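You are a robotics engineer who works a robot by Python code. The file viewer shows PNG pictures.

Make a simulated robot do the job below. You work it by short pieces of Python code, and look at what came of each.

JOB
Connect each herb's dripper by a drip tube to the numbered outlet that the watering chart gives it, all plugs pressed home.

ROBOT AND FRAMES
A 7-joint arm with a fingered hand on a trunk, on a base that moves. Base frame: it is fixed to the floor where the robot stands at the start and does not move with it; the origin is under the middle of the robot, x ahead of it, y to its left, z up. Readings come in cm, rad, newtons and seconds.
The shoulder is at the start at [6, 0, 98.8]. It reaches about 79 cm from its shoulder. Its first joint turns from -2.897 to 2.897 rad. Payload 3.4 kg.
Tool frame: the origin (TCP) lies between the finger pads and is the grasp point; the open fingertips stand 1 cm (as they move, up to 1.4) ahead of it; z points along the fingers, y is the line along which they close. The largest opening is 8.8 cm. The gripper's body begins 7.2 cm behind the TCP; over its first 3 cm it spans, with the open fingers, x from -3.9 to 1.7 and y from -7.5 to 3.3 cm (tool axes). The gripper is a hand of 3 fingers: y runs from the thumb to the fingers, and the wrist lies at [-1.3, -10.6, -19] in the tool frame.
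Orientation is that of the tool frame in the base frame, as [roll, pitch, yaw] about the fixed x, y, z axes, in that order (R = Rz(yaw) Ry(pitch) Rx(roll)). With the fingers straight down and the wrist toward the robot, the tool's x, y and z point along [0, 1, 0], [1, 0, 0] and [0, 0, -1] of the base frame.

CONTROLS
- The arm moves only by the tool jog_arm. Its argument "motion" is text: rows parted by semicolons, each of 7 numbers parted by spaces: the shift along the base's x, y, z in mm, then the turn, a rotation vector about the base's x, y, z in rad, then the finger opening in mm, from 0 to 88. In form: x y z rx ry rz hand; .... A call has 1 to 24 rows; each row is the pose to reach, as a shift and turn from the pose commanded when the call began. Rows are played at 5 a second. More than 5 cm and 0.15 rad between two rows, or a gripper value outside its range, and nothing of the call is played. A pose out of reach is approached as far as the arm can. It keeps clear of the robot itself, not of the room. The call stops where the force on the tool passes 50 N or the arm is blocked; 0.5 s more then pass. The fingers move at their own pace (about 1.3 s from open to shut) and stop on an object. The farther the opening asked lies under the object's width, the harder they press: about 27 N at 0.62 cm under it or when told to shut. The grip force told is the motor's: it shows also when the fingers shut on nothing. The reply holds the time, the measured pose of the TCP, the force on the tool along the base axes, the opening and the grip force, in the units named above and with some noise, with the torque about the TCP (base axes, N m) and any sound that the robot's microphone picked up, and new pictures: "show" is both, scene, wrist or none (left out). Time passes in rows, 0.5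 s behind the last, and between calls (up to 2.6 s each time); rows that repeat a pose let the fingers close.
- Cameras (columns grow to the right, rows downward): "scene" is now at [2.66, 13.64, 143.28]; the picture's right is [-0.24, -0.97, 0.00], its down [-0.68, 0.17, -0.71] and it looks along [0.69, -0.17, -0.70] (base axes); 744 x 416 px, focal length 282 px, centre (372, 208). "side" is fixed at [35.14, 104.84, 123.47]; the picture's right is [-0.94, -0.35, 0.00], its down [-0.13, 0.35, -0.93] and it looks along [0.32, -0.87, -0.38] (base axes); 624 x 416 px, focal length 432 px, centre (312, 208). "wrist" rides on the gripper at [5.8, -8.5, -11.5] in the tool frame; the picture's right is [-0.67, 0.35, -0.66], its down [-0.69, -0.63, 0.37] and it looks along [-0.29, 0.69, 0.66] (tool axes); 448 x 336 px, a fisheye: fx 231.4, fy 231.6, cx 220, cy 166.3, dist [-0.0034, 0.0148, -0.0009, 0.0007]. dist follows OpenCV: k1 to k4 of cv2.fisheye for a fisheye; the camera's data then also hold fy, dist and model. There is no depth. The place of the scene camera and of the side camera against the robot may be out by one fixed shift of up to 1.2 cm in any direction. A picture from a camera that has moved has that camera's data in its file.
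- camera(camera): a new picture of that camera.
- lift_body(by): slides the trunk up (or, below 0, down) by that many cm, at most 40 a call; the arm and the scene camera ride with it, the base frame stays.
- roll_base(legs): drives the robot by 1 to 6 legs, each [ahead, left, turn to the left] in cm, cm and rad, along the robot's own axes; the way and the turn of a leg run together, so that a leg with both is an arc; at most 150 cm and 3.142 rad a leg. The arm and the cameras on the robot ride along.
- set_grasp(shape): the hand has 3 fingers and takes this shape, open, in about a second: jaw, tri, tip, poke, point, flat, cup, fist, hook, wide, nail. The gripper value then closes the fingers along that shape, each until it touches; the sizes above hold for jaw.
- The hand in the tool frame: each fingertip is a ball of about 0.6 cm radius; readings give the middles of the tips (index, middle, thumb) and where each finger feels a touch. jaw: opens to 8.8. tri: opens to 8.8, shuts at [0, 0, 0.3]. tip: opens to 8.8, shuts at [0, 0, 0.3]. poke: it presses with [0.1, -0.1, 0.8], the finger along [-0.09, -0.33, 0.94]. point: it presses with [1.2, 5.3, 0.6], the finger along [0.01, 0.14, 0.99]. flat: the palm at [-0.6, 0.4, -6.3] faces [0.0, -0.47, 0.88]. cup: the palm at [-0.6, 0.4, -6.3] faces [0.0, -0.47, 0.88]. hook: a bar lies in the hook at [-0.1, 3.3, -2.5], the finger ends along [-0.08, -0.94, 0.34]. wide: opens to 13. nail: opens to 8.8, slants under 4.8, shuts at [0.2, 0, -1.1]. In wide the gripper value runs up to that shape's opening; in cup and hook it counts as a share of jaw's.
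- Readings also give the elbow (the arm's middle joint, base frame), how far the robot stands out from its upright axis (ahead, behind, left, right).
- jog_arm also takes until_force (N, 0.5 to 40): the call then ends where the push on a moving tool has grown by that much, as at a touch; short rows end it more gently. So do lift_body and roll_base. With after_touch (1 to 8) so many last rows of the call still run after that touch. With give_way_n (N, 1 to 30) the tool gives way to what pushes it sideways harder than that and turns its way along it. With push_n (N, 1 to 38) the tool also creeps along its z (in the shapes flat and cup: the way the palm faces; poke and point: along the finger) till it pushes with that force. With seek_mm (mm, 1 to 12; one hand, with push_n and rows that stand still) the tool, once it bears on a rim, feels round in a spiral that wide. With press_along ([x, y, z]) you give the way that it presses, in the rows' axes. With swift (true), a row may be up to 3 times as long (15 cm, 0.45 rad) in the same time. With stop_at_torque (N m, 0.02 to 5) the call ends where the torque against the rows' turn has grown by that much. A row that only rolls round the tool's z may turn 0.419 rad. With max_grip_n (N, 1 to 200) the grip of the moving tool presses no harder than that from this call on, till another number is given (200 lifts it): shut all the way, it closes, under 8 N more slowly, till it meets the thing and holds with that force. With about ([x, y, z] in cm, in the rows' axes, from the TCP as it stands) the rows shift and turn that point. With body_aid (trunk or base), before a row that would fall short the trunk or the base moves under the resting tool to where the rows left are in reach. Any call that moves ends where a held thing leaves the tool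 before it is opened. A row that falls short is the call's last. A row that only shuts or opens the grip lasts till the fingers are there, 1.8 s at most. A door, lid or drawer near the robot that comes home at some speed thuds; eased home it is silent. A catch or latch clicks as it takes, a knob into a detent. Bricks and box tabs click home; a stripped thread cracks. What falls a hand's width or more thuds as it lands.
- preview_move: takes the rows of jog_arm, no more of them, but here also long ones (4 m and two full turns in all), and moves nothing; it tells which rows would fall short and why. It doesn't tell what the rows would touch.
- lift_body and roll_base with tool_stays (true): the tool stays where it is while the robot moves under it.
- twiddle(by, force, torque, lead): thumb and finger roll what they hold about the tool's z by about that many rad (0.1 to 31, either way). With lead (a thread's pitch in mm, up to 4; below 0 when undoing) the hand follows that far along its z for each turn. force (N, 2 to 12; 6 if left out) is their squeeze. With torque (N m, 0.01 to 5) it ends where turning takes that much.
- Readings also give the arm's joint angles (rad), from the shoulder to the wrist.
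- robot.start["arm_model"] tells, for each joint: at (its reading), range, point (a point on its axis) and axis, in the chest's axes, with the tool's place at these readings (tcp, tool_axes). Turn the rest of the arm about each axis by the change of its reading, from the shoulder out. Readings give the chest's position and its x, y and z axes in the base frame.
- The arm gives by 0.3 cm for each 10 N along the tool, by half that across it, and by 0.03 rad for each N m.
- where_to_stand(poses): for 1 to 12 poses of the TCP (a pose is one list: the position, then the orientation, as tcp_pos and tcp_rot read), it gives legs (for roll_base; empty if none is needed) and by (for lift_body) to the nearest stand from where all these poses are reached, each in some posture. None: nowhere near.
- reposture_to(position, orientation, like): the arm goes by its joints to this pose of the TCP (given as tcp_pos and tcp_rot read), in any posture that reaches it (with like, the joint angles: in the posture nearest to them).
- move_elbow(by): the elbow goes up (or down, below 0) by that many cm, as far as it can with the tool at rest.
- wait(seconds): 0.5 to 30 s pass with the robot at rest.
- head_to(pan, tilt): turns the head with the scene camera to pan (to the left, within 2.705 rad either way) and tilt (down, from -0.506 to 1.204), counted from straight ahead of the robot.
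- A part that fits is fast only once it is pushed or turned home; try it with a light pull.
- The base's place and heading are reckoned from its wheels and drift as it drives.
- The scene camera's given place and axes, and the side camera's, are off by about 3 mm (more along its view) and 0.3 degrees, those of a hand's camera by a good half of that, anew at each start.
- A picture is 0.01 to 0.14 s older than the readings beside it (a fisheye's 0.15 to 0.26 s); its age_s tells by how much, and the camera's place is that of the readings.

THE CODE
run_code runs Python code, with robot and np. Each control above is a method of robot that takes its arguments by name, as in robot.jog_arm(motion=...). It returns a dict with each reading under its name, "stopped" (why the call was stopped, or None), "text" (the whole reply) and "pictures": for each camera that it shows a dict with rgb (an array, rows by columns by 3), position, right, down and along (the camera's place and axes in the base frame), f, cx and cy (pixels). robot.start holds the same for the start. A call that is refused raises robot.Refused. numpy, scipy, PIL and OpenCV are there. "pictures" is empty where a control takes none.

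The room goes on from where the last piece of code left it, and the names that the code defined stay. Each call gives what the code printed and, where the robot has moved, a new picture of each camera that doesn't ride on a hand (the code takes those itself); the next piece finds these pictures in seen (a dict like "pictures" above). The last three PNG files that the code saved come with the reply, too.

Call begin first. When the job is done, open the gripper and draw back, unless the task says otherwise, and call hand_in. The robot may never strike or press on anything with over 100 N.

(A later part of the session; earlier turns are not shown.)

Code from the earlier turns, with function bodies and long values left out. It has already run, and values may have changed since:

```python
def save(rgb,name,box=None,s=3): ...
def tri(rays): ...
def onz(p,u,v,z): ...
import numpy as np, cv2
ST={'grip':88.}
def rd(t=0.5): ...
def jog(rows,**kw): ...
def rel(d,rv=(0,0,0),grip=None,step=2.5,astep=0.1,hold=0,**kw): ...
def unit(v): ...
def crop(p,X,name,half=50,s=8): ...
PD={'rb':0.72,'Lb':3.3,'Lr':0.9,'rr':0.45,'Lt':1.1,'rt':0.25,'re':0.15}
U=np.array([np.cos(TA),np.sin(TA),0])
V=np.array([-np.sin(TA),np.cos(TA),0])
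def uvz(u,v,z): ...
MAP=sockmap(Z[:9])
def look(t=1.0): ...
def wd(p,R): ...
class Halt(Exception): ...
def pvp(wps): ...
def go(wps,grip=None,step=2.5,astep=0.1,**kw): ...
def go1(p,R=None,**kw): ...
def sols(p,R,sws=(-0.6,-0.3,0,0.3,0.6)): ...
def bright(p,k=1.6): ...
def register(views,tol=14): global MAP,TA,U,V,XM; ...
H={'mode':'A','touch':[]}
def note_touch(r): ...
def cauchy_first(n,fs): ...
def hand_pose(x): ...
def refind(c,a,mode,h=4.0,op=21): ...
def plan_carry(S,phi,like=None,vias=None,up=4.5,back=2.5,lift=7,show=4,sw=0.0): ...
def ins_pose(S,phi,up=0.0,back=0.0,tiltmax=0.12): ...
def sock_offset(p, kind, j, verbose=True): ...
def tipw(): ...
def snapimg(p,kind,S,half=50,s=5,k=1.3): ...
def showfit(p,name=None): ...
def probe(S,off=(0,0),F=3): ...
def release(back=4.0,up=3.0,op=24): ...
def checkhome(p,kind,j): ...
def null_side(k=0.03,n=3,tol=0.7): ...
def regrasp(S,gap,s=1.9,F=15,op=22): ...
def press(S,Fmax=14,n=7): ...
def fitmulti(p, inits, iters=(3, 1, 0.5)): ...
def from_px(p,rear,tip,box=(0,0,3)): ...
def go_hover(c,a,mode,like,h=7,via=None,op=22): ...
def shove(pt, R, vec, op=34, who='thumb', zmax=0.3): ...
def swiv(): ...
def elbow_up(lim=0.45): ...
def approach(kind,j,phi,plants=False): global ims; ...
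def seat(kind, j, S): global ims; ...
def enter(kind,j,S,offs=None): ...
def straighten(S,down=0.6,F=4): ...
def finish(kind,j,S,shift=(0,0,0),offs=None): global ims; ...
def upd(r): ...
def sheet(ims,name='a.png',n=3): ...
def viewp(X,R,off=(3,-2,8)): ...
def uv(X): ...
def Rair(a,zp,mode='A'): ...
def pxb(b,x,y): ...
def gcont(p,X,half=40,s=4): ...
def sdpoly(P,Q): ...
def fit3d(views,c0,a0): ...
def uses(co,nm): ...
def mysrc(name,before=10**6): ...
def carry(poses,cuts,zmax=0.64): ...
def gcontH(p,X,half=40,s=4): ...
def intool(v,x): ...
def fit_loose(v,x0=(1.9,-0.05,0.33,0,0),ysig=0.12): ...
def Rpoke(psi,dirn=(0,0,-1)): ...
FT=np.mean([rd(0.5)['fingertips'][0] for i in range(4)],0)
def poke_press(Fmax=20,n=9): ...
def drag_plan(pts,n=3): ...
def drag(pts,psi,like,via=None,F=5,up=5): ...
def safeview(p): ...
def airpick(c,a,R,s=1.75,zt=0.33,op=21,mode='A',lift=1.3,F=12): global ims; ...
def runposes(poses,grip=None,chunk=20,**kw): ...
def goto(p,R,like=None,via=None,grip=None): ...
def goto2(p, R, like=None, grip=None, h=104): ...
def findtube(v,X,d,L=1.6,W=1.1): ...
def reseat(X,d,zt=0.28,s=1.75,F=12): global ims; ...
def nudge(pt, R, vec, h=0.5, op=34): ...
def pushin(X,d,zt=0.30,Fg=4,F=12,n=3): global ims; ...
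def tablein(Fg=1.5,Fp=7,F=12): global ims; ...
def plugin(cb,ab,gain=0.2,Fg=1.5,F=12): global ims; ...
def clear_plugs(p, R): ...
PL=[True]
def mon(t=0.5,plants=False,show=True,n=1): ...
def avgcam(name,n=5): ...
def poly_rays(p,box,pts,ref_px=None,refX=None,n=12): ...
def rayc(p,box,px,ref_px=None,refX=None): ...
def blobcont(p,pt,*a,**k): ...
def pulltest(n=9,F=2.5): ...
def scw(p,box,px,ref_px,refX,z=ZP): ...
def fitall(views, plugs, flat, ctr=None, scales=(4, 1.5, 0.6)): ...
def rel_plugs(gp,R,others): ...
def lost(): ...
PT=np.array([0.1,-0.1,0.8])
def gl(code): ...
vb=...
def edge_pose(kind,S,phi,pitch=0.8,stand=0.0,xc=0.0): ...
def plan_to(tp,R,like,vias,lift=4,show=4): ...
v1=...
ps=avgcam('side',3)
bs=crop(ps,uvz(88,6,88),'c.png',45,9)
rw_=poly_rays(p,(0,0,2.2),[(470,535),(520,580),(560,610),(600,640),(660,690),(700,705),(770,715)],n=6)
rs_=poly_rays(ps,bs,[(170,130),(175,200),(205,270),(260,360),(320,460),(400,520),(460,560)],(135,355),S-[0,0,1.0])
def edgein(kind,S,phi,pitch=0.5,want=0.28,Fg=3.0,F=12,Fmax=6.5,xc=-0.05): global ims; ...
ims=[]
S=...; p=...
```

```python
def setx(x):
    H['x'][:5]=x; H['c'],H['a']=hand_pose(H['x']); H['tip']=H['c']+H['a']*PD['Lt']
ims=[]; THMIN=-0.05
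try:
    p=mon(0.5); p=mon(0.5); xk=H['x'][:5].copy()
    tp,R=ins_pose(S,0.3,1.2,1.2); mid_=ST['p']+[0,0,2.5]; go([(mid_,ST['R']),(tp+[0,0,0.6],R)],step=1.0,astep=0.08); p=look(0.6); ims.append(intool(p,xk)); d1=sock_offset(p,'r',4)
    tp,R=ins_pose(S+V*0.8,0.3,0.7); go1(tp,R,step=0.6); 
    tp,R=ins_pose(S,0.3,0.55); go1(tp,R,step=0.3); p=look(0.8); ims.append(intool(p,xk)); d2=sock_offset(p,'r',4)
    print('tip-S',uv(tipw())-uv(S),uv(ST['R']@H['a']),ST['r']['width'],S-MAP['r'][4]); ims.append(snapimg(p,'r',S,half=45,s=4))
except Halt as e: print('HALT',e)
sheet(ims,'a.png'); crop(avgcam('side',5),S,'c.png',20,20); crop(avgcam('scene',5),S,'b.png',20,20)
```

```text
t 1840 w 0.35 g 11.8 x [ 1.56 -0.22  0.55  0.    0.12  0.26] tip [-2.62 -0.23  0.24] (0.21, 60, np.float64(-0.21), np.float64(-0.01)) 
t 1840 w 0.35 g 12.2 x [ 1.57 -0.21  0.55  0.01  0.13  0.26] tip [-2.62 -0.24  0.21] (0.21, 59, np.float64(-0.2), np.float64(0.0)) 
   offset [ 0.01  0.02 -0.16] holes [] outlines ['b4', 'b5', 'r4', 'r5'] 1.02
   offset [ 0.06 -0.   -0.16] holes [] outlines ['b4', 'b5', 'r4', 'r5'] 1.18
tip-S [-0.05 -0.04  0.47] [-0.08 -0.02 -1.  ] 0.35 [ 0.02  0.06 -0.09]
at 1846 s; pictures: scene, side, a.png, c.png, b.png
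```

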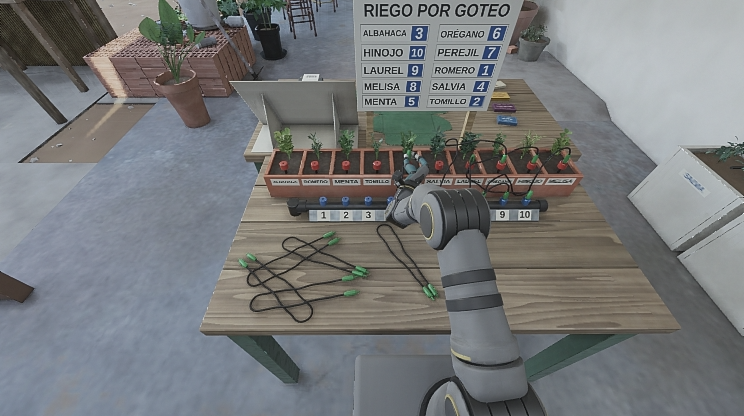

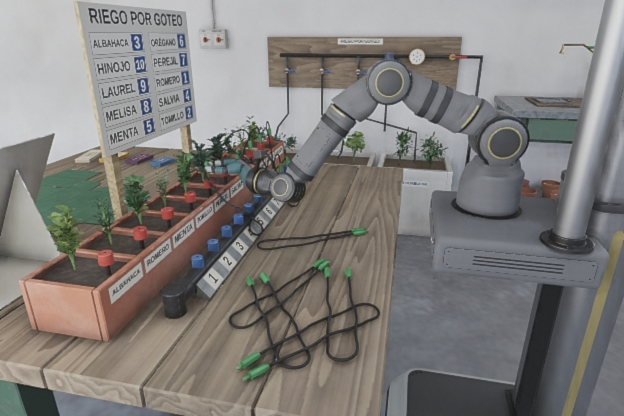

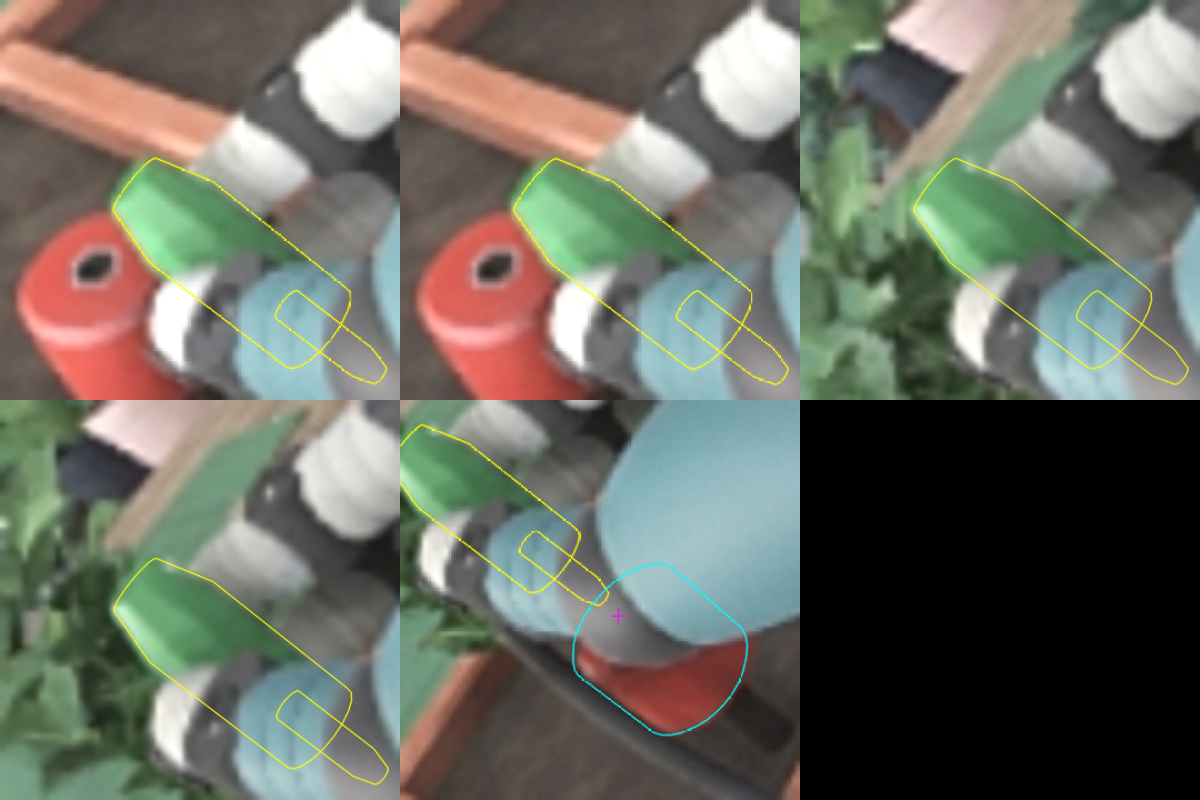

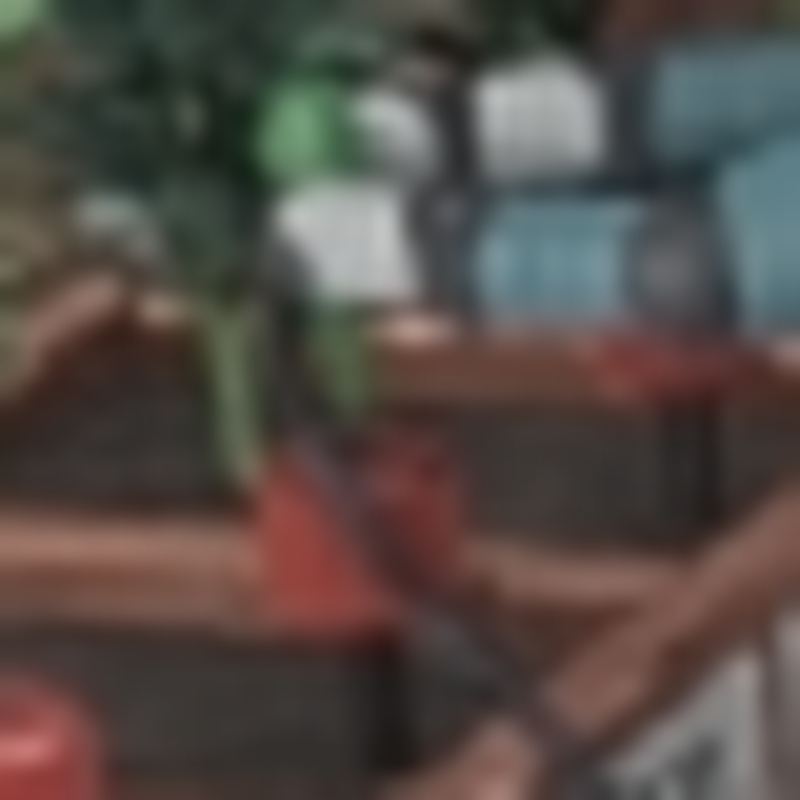

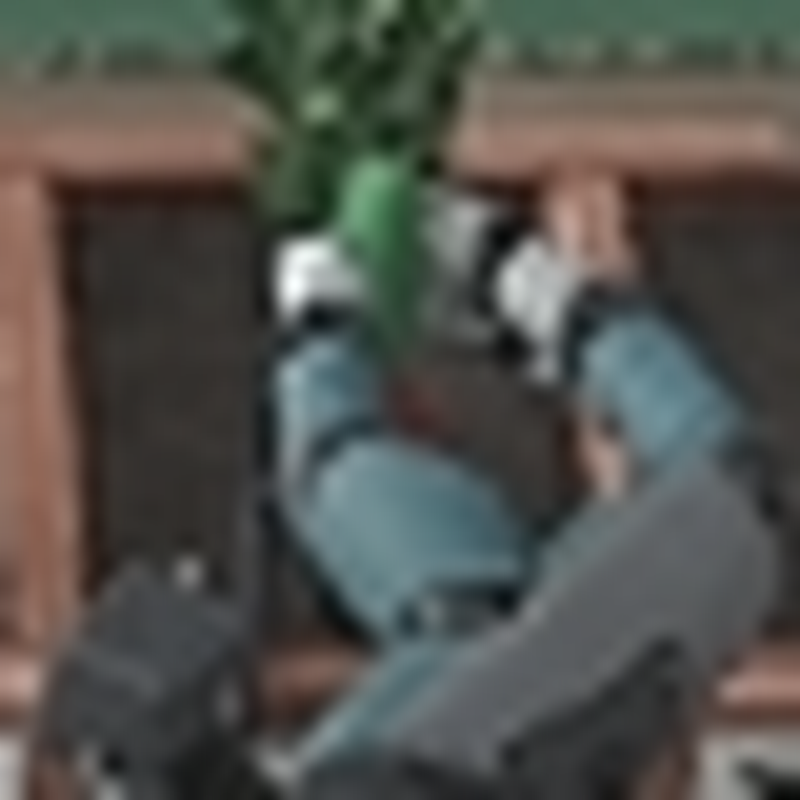

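```python
ims=[]; H['snap']=False
dep,p=probe(S,F=2.2); ims.append(intool(p,xk)); print(ST['r']['touch'])
sheet(ims,'a.png'); crop(avgcam('side',5),S,'c.png',20,20)
```

```text
probe off [0 0] -> tip-S [ 0.01  0.18 -0.27] F [0.4, -1.23, -0.24] w 0.35 stopped  
[[0.37, 0.42, 0.4], [-1.03, 0.44, 0.38], [-0.08, -0.84, 0.3]]
at 1850 s; pictures: scene, side, a.png, c.png
```

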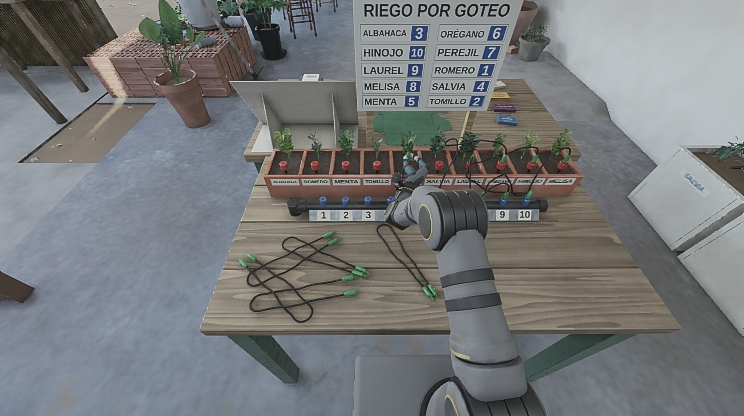

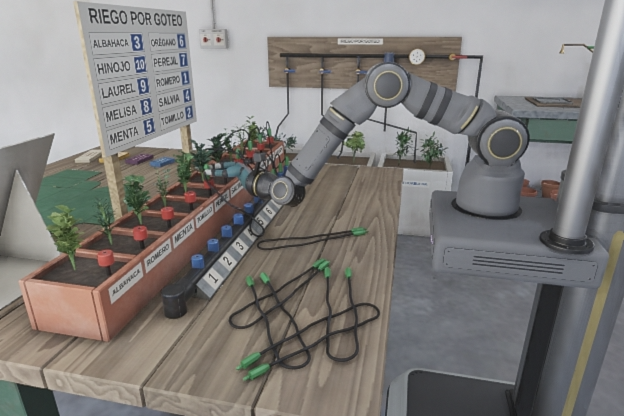

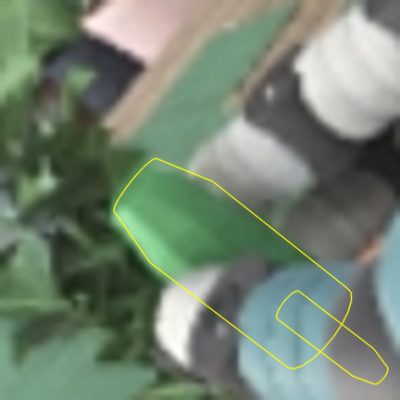

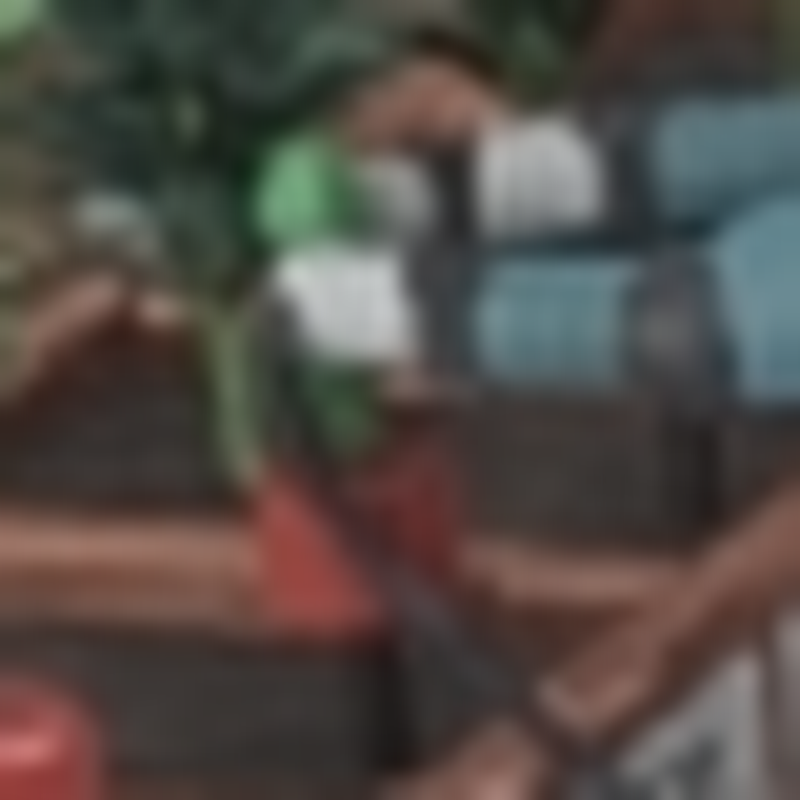

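```python
ims=[]
e=-U*0.30-V*0.1
r=jog([[e[0]*10*min(1,(i+1)/5),e[1]*10*min(1,(i+1)/5),-0.6*(i+1),0,0,0,0] for i in range(9)],until_force=5); p=look(0.6); ims.append(intool(p,xk))
print(r['stopped'],ST['r']['mean force'],ST['r']['width'],ST['r']['touch'],uv(ST['p'])-uv(S))
sheet(ims,'a.png'); crop(avgcam('side',5),S,'c.png',20,20)
```

```text
None [2.09, -0.78, 4.28] 0.33 [[0.44, 0.36, 0.43], [-1.04, 0.53, 0.38], [-0.08, -0.88, 0.27]] [-0.49 -0.47  1.91]
at 1853 s; pictures: scene, side, a.png, c.png
```

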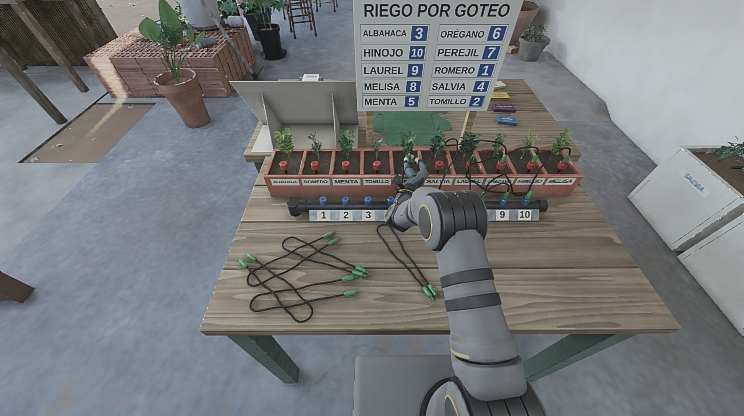

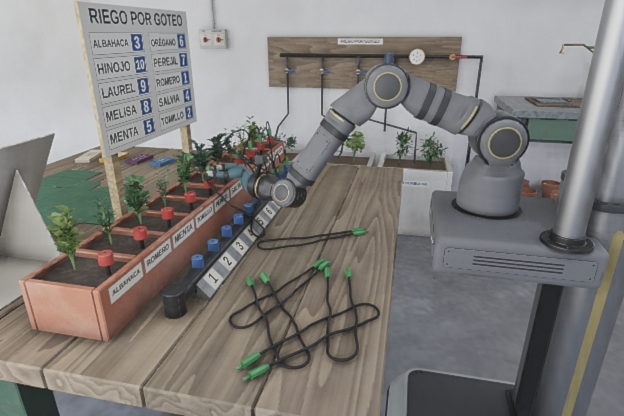

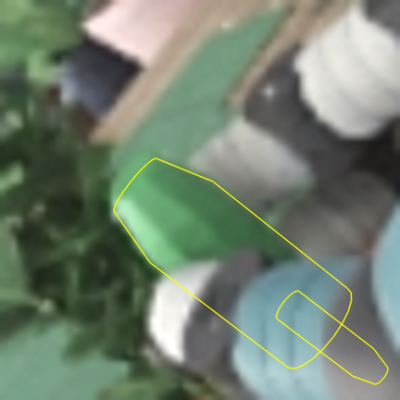

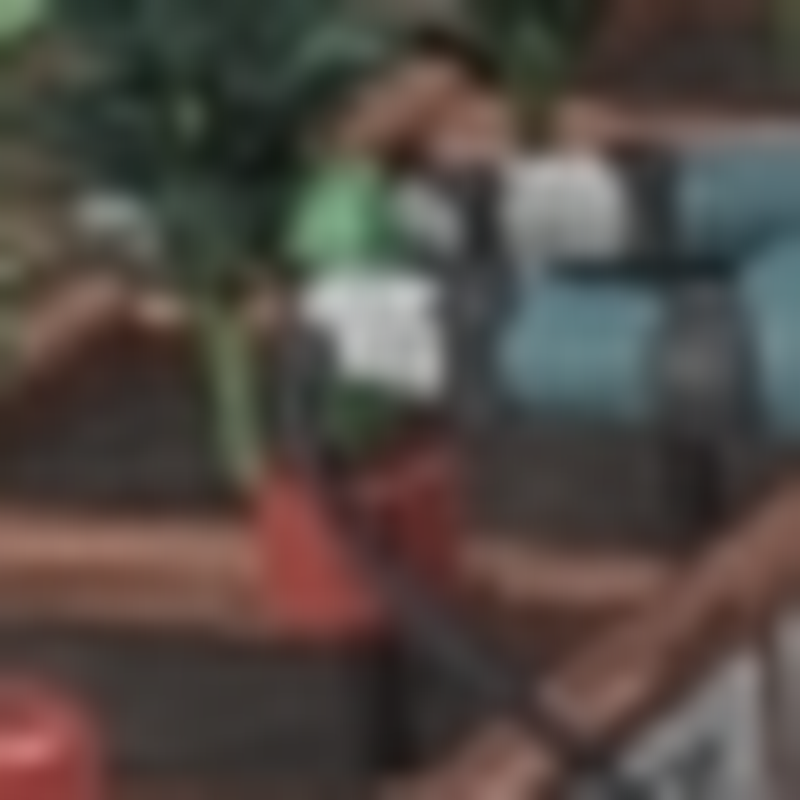

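```python
def letgo(back=5.5,up=5.5):
    fz=max(0,ST['r']['mean force'][2]-2); jog([[0,0,fz*0.25,0,0,0,0],[0,0,fz*0.4,0,0,0,0]]); jog([[0,0,0,0,0,0,24]]*3)
    h=unit(ST['R'][:,2]*[1,1,0]); rel([0,0,0.6]-h*2.8,step=0.8); rel([0,0,up]-h*(back-2.8),step=1.5); return look(0.8)
press(S,Fmax=7,n=2); v1=letgo(); crop(v1,S+[0,0,1.5],'a.png',45,9); crop(avgcam('side',3),S,'b.png',20,20)
top=S+[0,0,3.4]
for psi in (-1.45,-1.9,-2.3):
    Rp=Rpoke(psi); tp=top-Rp@PT; print(psi,round(wd(tp,Rp),1),[(s[0][4:],s[1]) for s in sols(tp,Rp,(0,))])
print(ST['q'])
```

```text
press [ 1.39 -0.34  5.98] depth 0.74 0.33 [] 
  press [ 1.61 -0.67  7.96] depth 0.76 0.33 [] 
-1.45 49.2 [(array([ 0.43,  0.1 , -0.34]), 0), (array([-2.72, -0.1 ,  2.8 ]), 0)]
-1.9 50.3 [(array([-1.19,  0.49,  1.57]), 0), (array([ 1.96, -0.49, -1.57]), 0)]
-2.3 54.5 [(array([-1.07,  0.97,  1.67]), 0), (array([ 2.08, -0.97, -1.48]), 0)]
[-0.09  0.72  0.09  1.86  0.55 -1.16  1.26]
at 1862 s; pictures: scene, side, a.png, b.png
```

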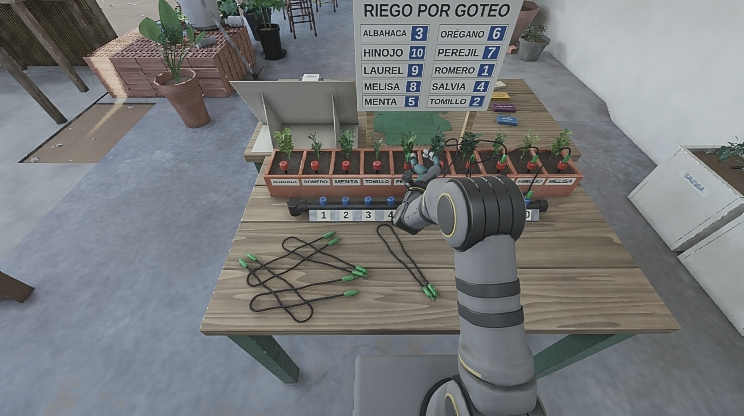

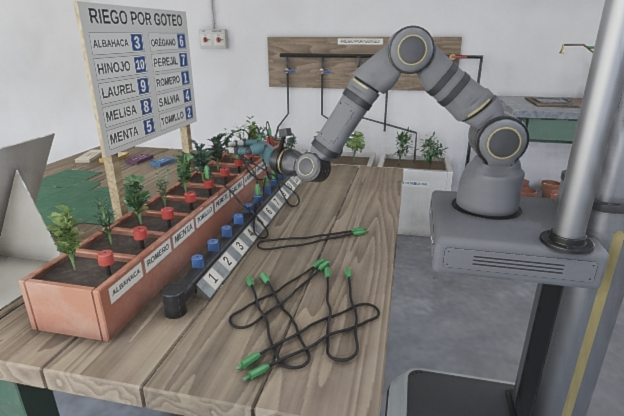

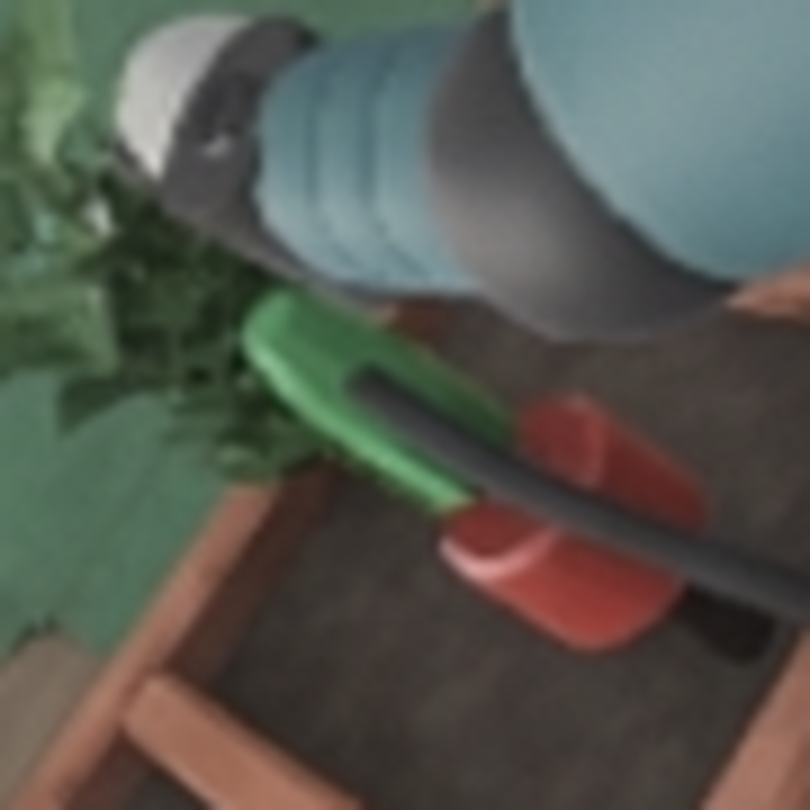

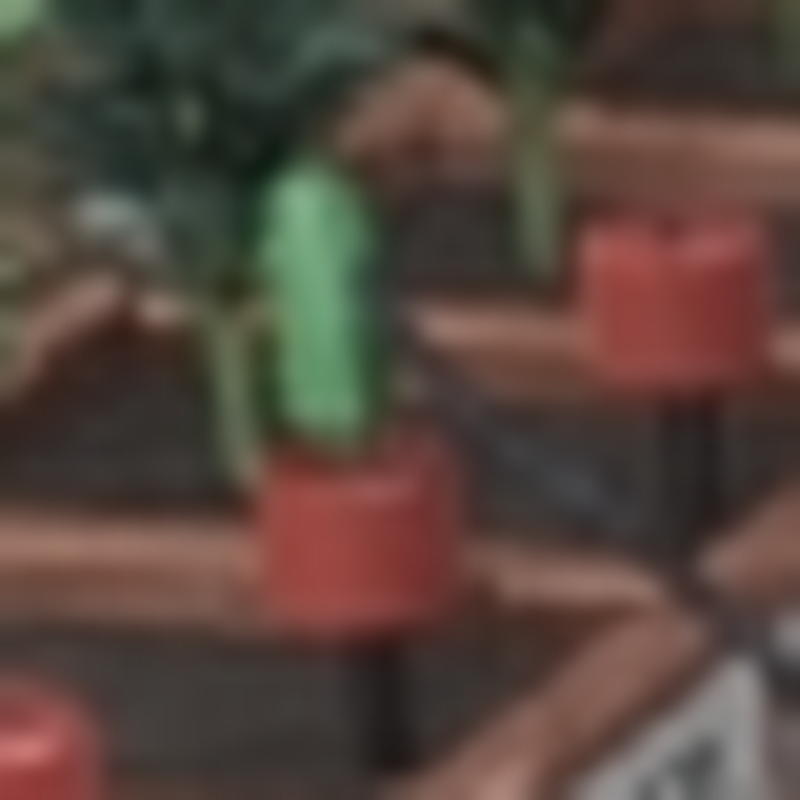

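```python
def pokeview(kind,j,v1,psi=-1.9,like=None):
    global vb
    top=MAP[kind][j]+[0,0,3.4]; Rp=Rpoke(psi); hp=top+[0,0,5]-Rp@PT-U*1.0
    goto(hp,Rp,like=like,via=(ST['p']+hp)/2+[0,0,3]-U*1)
    robot.set_grasp(shape='poke'); ST['grip']=88; vb=look()
    Sv=MAP[kind][j]+sock_offset(vb,kind,j)
    return Sv,vb
try:
    Sv,vb=pokeview('r',4,v1,like=[1.9,-0.5,-1.5])
    b1=crop(v1,S+[0,0,1.5],'a.png',45,9); b2=crop(vb,Sv+[0,0,1.5],'b.png',40,10)
except Halt as e: print('HALT',e)
```

```text
goto q [-0.18  0.66  0.    1.27  2.11 -0.53 -1.74] 0 0.75
travel rows 32 clear 4.3 end [92.5  17.53 99.74]
   offset [ 0.05  0.02 -0.1 ] holes ['r3'] outlines ['r3', 'r4'] 0.1
at 1874 s; pictures: scene, side, a.png, b.png
```

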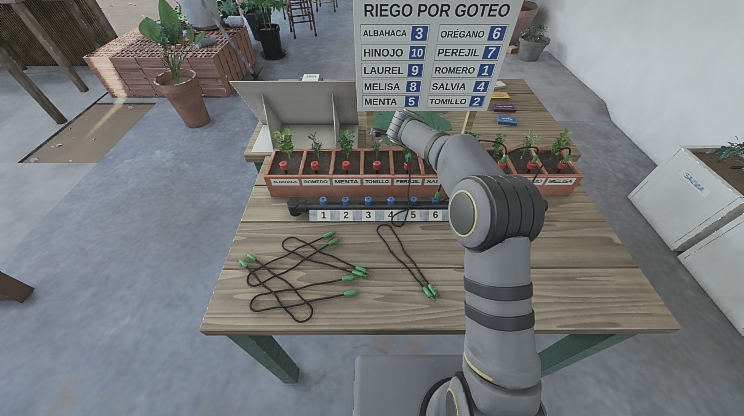

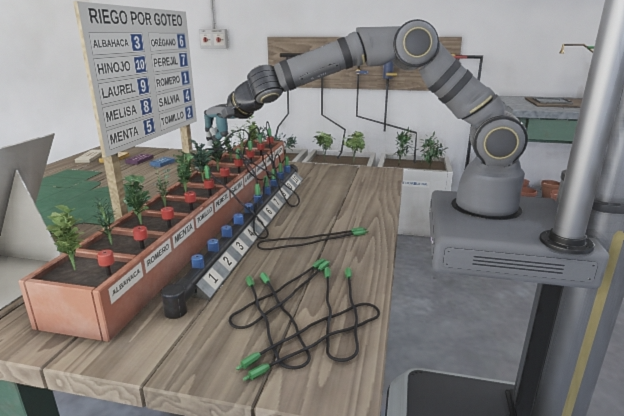

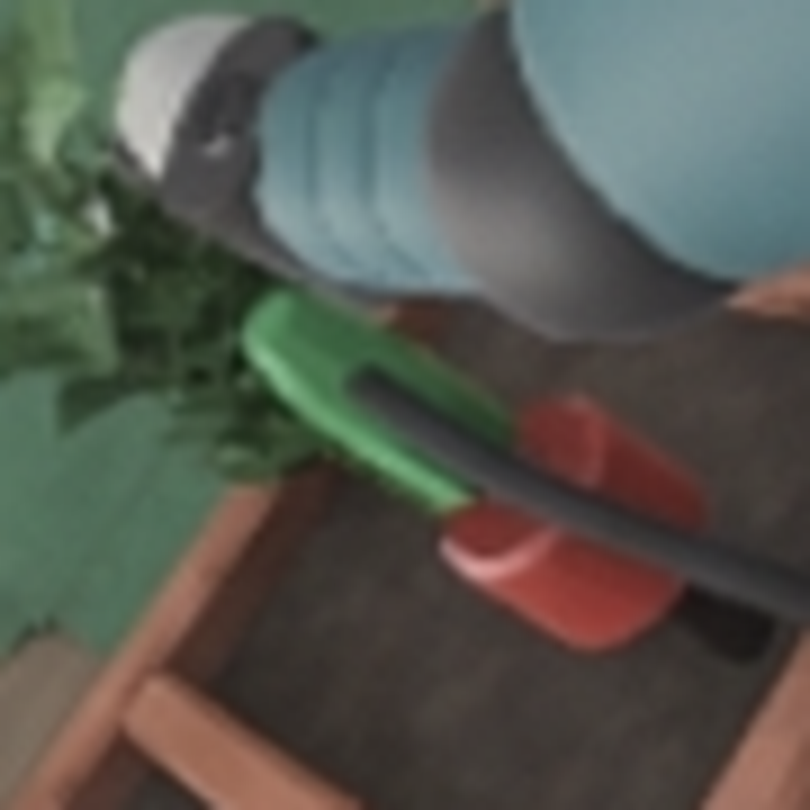

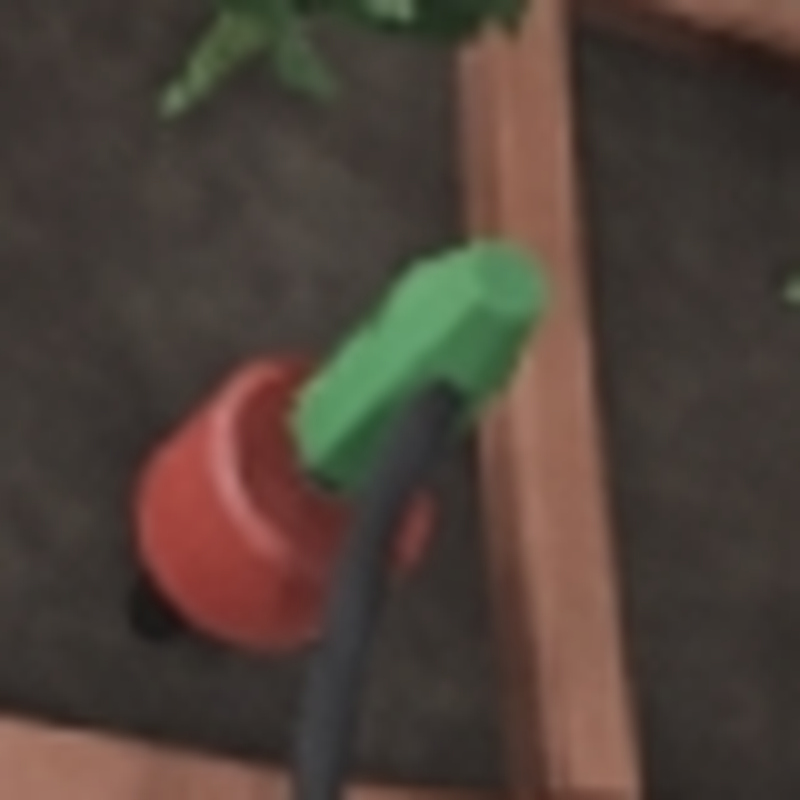

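```python
def pokeat(top,Fmax=21):
    look(0.5); Rp=ST['R']
    e=top+[0,0,0.6+1.0]-(ST['p']+Rp@FT); rel(e,step=1.0); look(0.8)
    e=top+[0,0,0.6+0.4]-(ST['p']+ST['R']@FT); rel(e,step=0.3); look(0.8)
    e=top+[0,0,0.6+0.3]-(ST['p']+ST['R']@FT); e[:2]*=0.7
    r=jog([[e[0]*10,e[1]*10,e[2]*10,0,0,0,88]]*2+[[e[0]*10,e[1]*10,e[2]*10-0.6*(i+1),0,0,0,88] for i in range(14)],until_force=2); p=look(0.5)
    t_=ST['r'].get('touch') or r.get('touch'); dd=uv(ST['p']+ST['R']@FT-top); print(t_,ST['r']['mean force'],dd)
    if t_ and np.hypot(*dd[:2])<0.22 and dd[2]>0.3: return poke_press(Fmax=Fmax,n=10)
top,e_=tri([rayc(vb,b2,(508,278)),rayc(v1,b1,(272,318))]); print(uv(top)-uv(Sv),e_)
print(uv(onz(vb,*pxb(b2,508,278),Sv[2]+3.38))-uv(Sv))
```

```text
[0.32 0.04 3.31] [0.02768549495167175, 0.027685494951687255]
[0.29 0.06 3.38]
at 1874 s; pictures: none, as the robot has not moved
```

```python
top=Sv+U*0.30+V*0.05+[0,0,3.35]; S=Sv
print(pokeat(top)); p=look(0.5); crop(bright(p,1.3),top,'a.png',35,8); crop(avgcam('side',3),S,'c.png',20,20)
```

```text
[[-0.01, 0.04, 0.82], None, None] [-0.12, 0.21, 1.88] [-0.21  0.    0.59]
  poke [0.61 0.04 4.3 ] down -0.24 [[-0.04, 0.23, 0.84], None, None] [0.21, 0.02, 0.2]
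  poke [-0.21 -0.4   6.21] down -0.18 [[-0.14, 0.3, 0.79], None, None] [0.21, 0.14, 0.26]
  poke [ 0.41 -0.98  8.13] down -0.05 [[-0.07, -0.01, 0.59], None, None] [0.2, -0.19, 0.1]
  poke [-3.08  1.62  0.27] down 0.56 [[0.21, -0.08, 0.72], None, None] [0.19, -0.29, 0.1]
  poke [-6.03  3.18  2.05] down 0.56 [[0.08, 0.18, 0.82], None, None] [0.18, -0.08, 0.14]
  poke [-5.68  3.    4.52] down 0.56 [[0.01, 0.24, 0.78], None, None] [0.21, 0.02, 0.23]
  poke [-6.36  3.47  3.64] down 0.91 [[-0.02, 0.36, 0.68], None, None] [0.21, -0.02, 0.24]
  poke [-6.19  3.46  2.84] down 1.15 [[-0.12, 0.59, 0.47], None, None] [0.24, 0.08, 0.27]
  poke [-1.43  1.12  0.38] down 1.42 [[0.01, 0.24, 0.22], None, None] [0.27, -0.33, 0.15]
  poke [-2.34  1.63  0.56] down 1.67 [[-0.06, 0.52, 0.19], None, None] [0.24, -0.1, 0.18]
False
at 1898 s; pictures: scene, side, a.png, c.png
```

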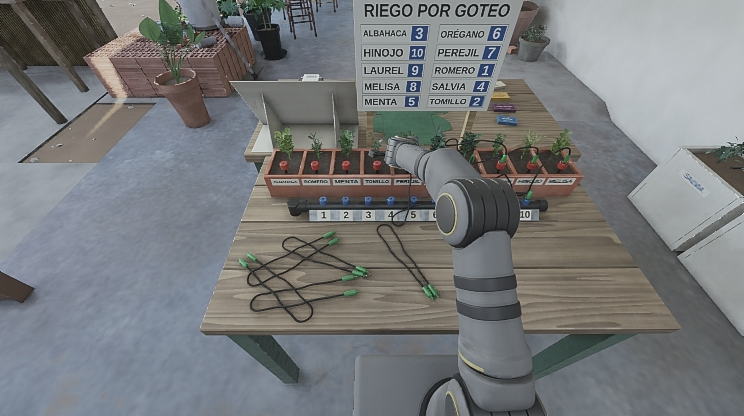

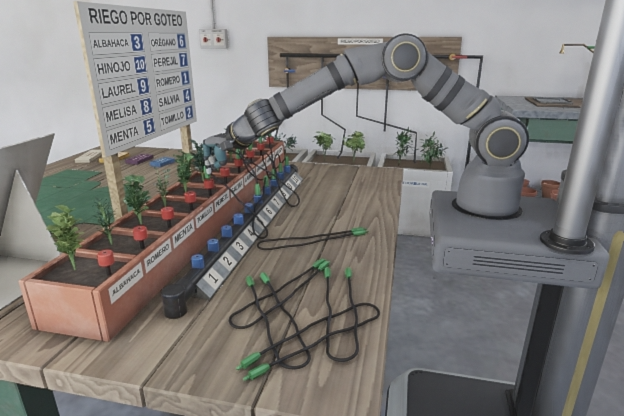

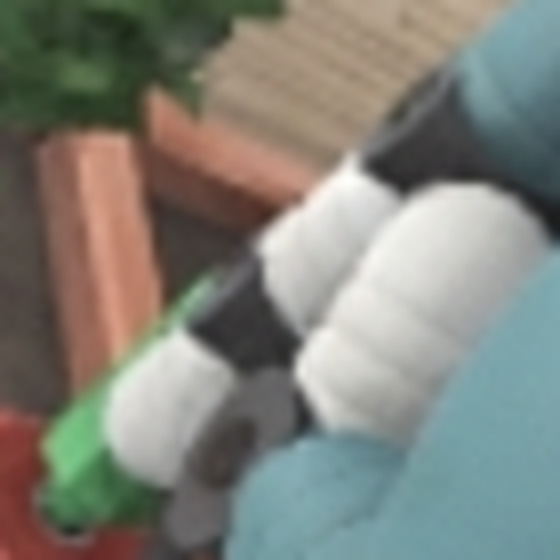

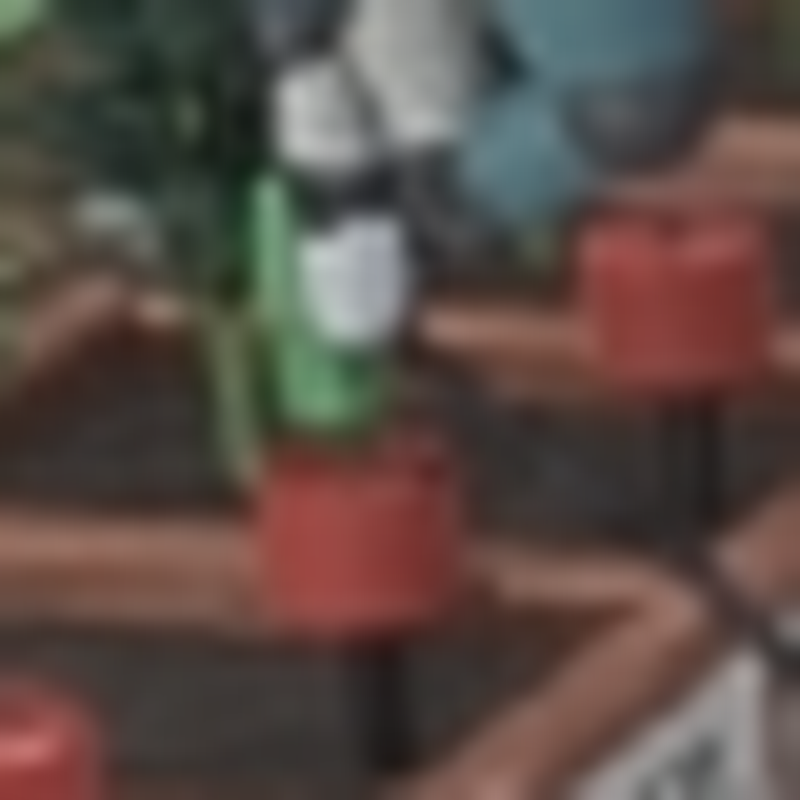

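```python
rel(np.array([-0.85,0.5,0])*0.9,step=0.25); rel([0,0,6],step=1.2); vb=look(0.8); Sv=MAP['r'][4]+sock_offset(vb,'r',4); b2=crop(vb,Sv+[0,0,1.5],'b.png',40,10); crop(avgcam('side',3),S,'c.png',20,20); crop(avgcam('scene',3),S,'a.png',20,20)
```

```text
offset [ 0.02 -0.01 -0.06] holes ['r3', 'r4'] outlines ['r3', 'r4'] 0.07
at 1902 s; pictures: scene, side, b.png, c.png, a.png
```

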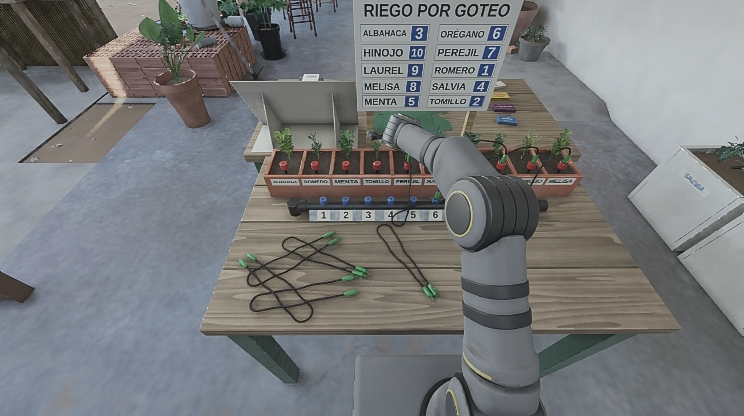

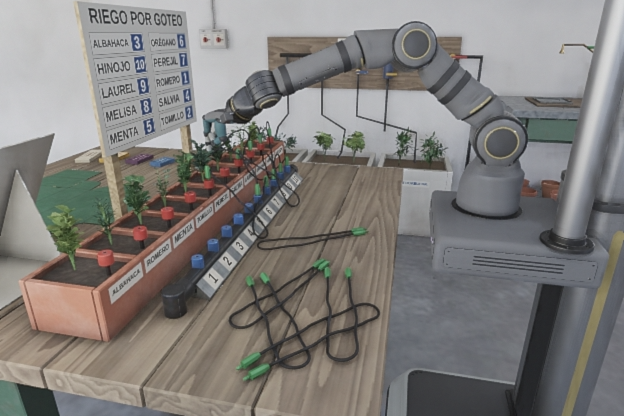

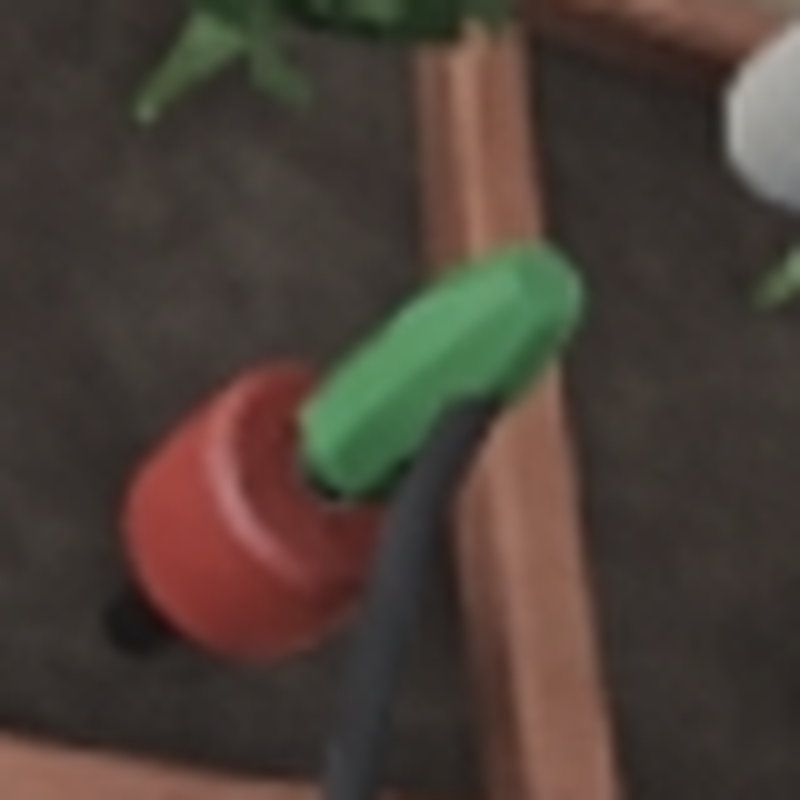

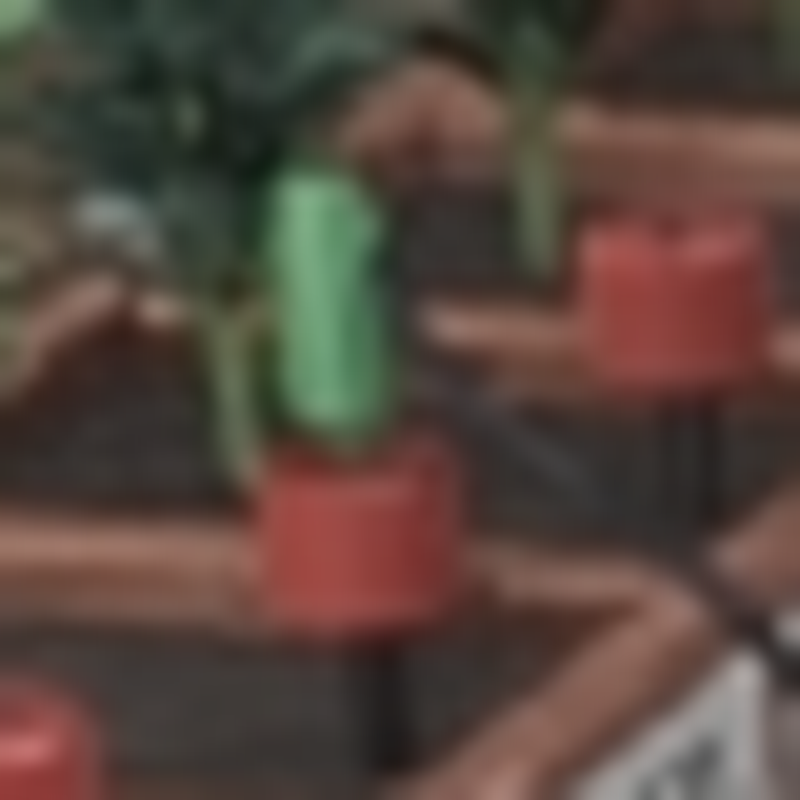

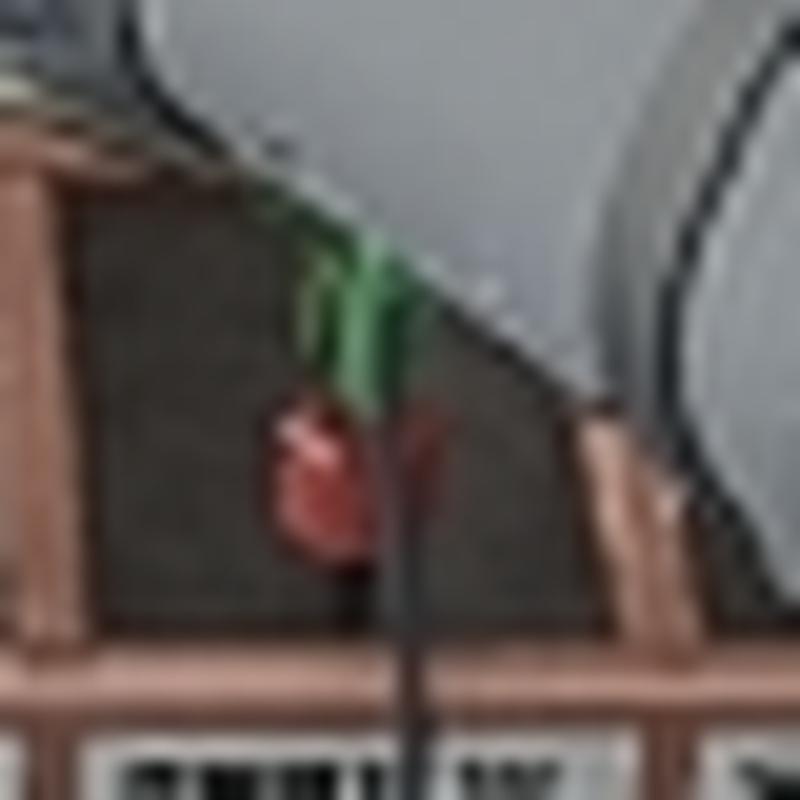

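```python
def poke_press(Fmax=20,n=9):
    f=np.array(ST['r']['mean force']); z0=ST['p'][2]; H['snap']=False; fm=f[2]
    for i in range(n):
        r=jog([[0,0,-0.8,0,0,0,88],[0,0,-1.8,0,0,0,88]],until_force=15); rr=rd(0.5); f=np.array(rr['mean force'])
        print('  poke',f,'down %.2f'%(z0-ST['p'][2]),rr.get('touch'),rr['fingertips'][0])
        if H.get('snap') or f[2]>Fmax or not rr.get('touch'): break
        if f[2]<fm-3 or np.hypot(*f[:2])>3.2: print('  slid'); break
        fm=max(fm,f[2])
    return H.get('snap')
def poketouch(top,tol=0.1):
    look(0.5); e=top+[0,0,0.5+1.0]-(ST['p']+ST['R']@FT); rel(e,step=1.0); look(0.8); comp=np.zeros(3)
    for k in range(4):
        e=top+comp+[0,0,0.5+0.3]-(ST['p']+ST['R']@FT)
        r=jog([[e[0]*10,e[1]*10,e[2]*10,0,0,0,88]]*2+[[e[0]*10,e[1]*10,e[2]*10-0.6*(i+1),0,0,0,88] for i in range(12)],until_force=1.5); p=look(0.6)
        dd=ST['p']+ST['R']@FT-top; print('touch',r['stopped'] is not None,ST['r'].get('touch'),ST['r']['mean force'],uv(dd))
        if r['stopped'] and np.hypot(*dd[:2])<tol and dd[2]>0.3: return True
        comp[:2]-=dd[:2]*0.5; rel([0,0,0.45],step=0.3); look(0.6)
    return False
top=onz(vb,*pxb(b2,545,283),Sv[2]+3.37); print(uv(top)-uv(Sv)); S=Sv
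ok=poketouch(top+unit((top-Sv)*[1,1,0])*0.07)
p=look(0.5); crop(bright(p,1.3),top,'a.png',35,10); crop(avgcam('side',3),S,'c.png',20,20)
```

```text
[ 0.36 -0.23  3.37]
touch True [[0.2, -0.2, 0.72], None, None] [-0.71, 0.34, 1.11] [-0.06 -0.08  0.64]
at 1908 s; pictures: scene, side, a.png, c.png
```

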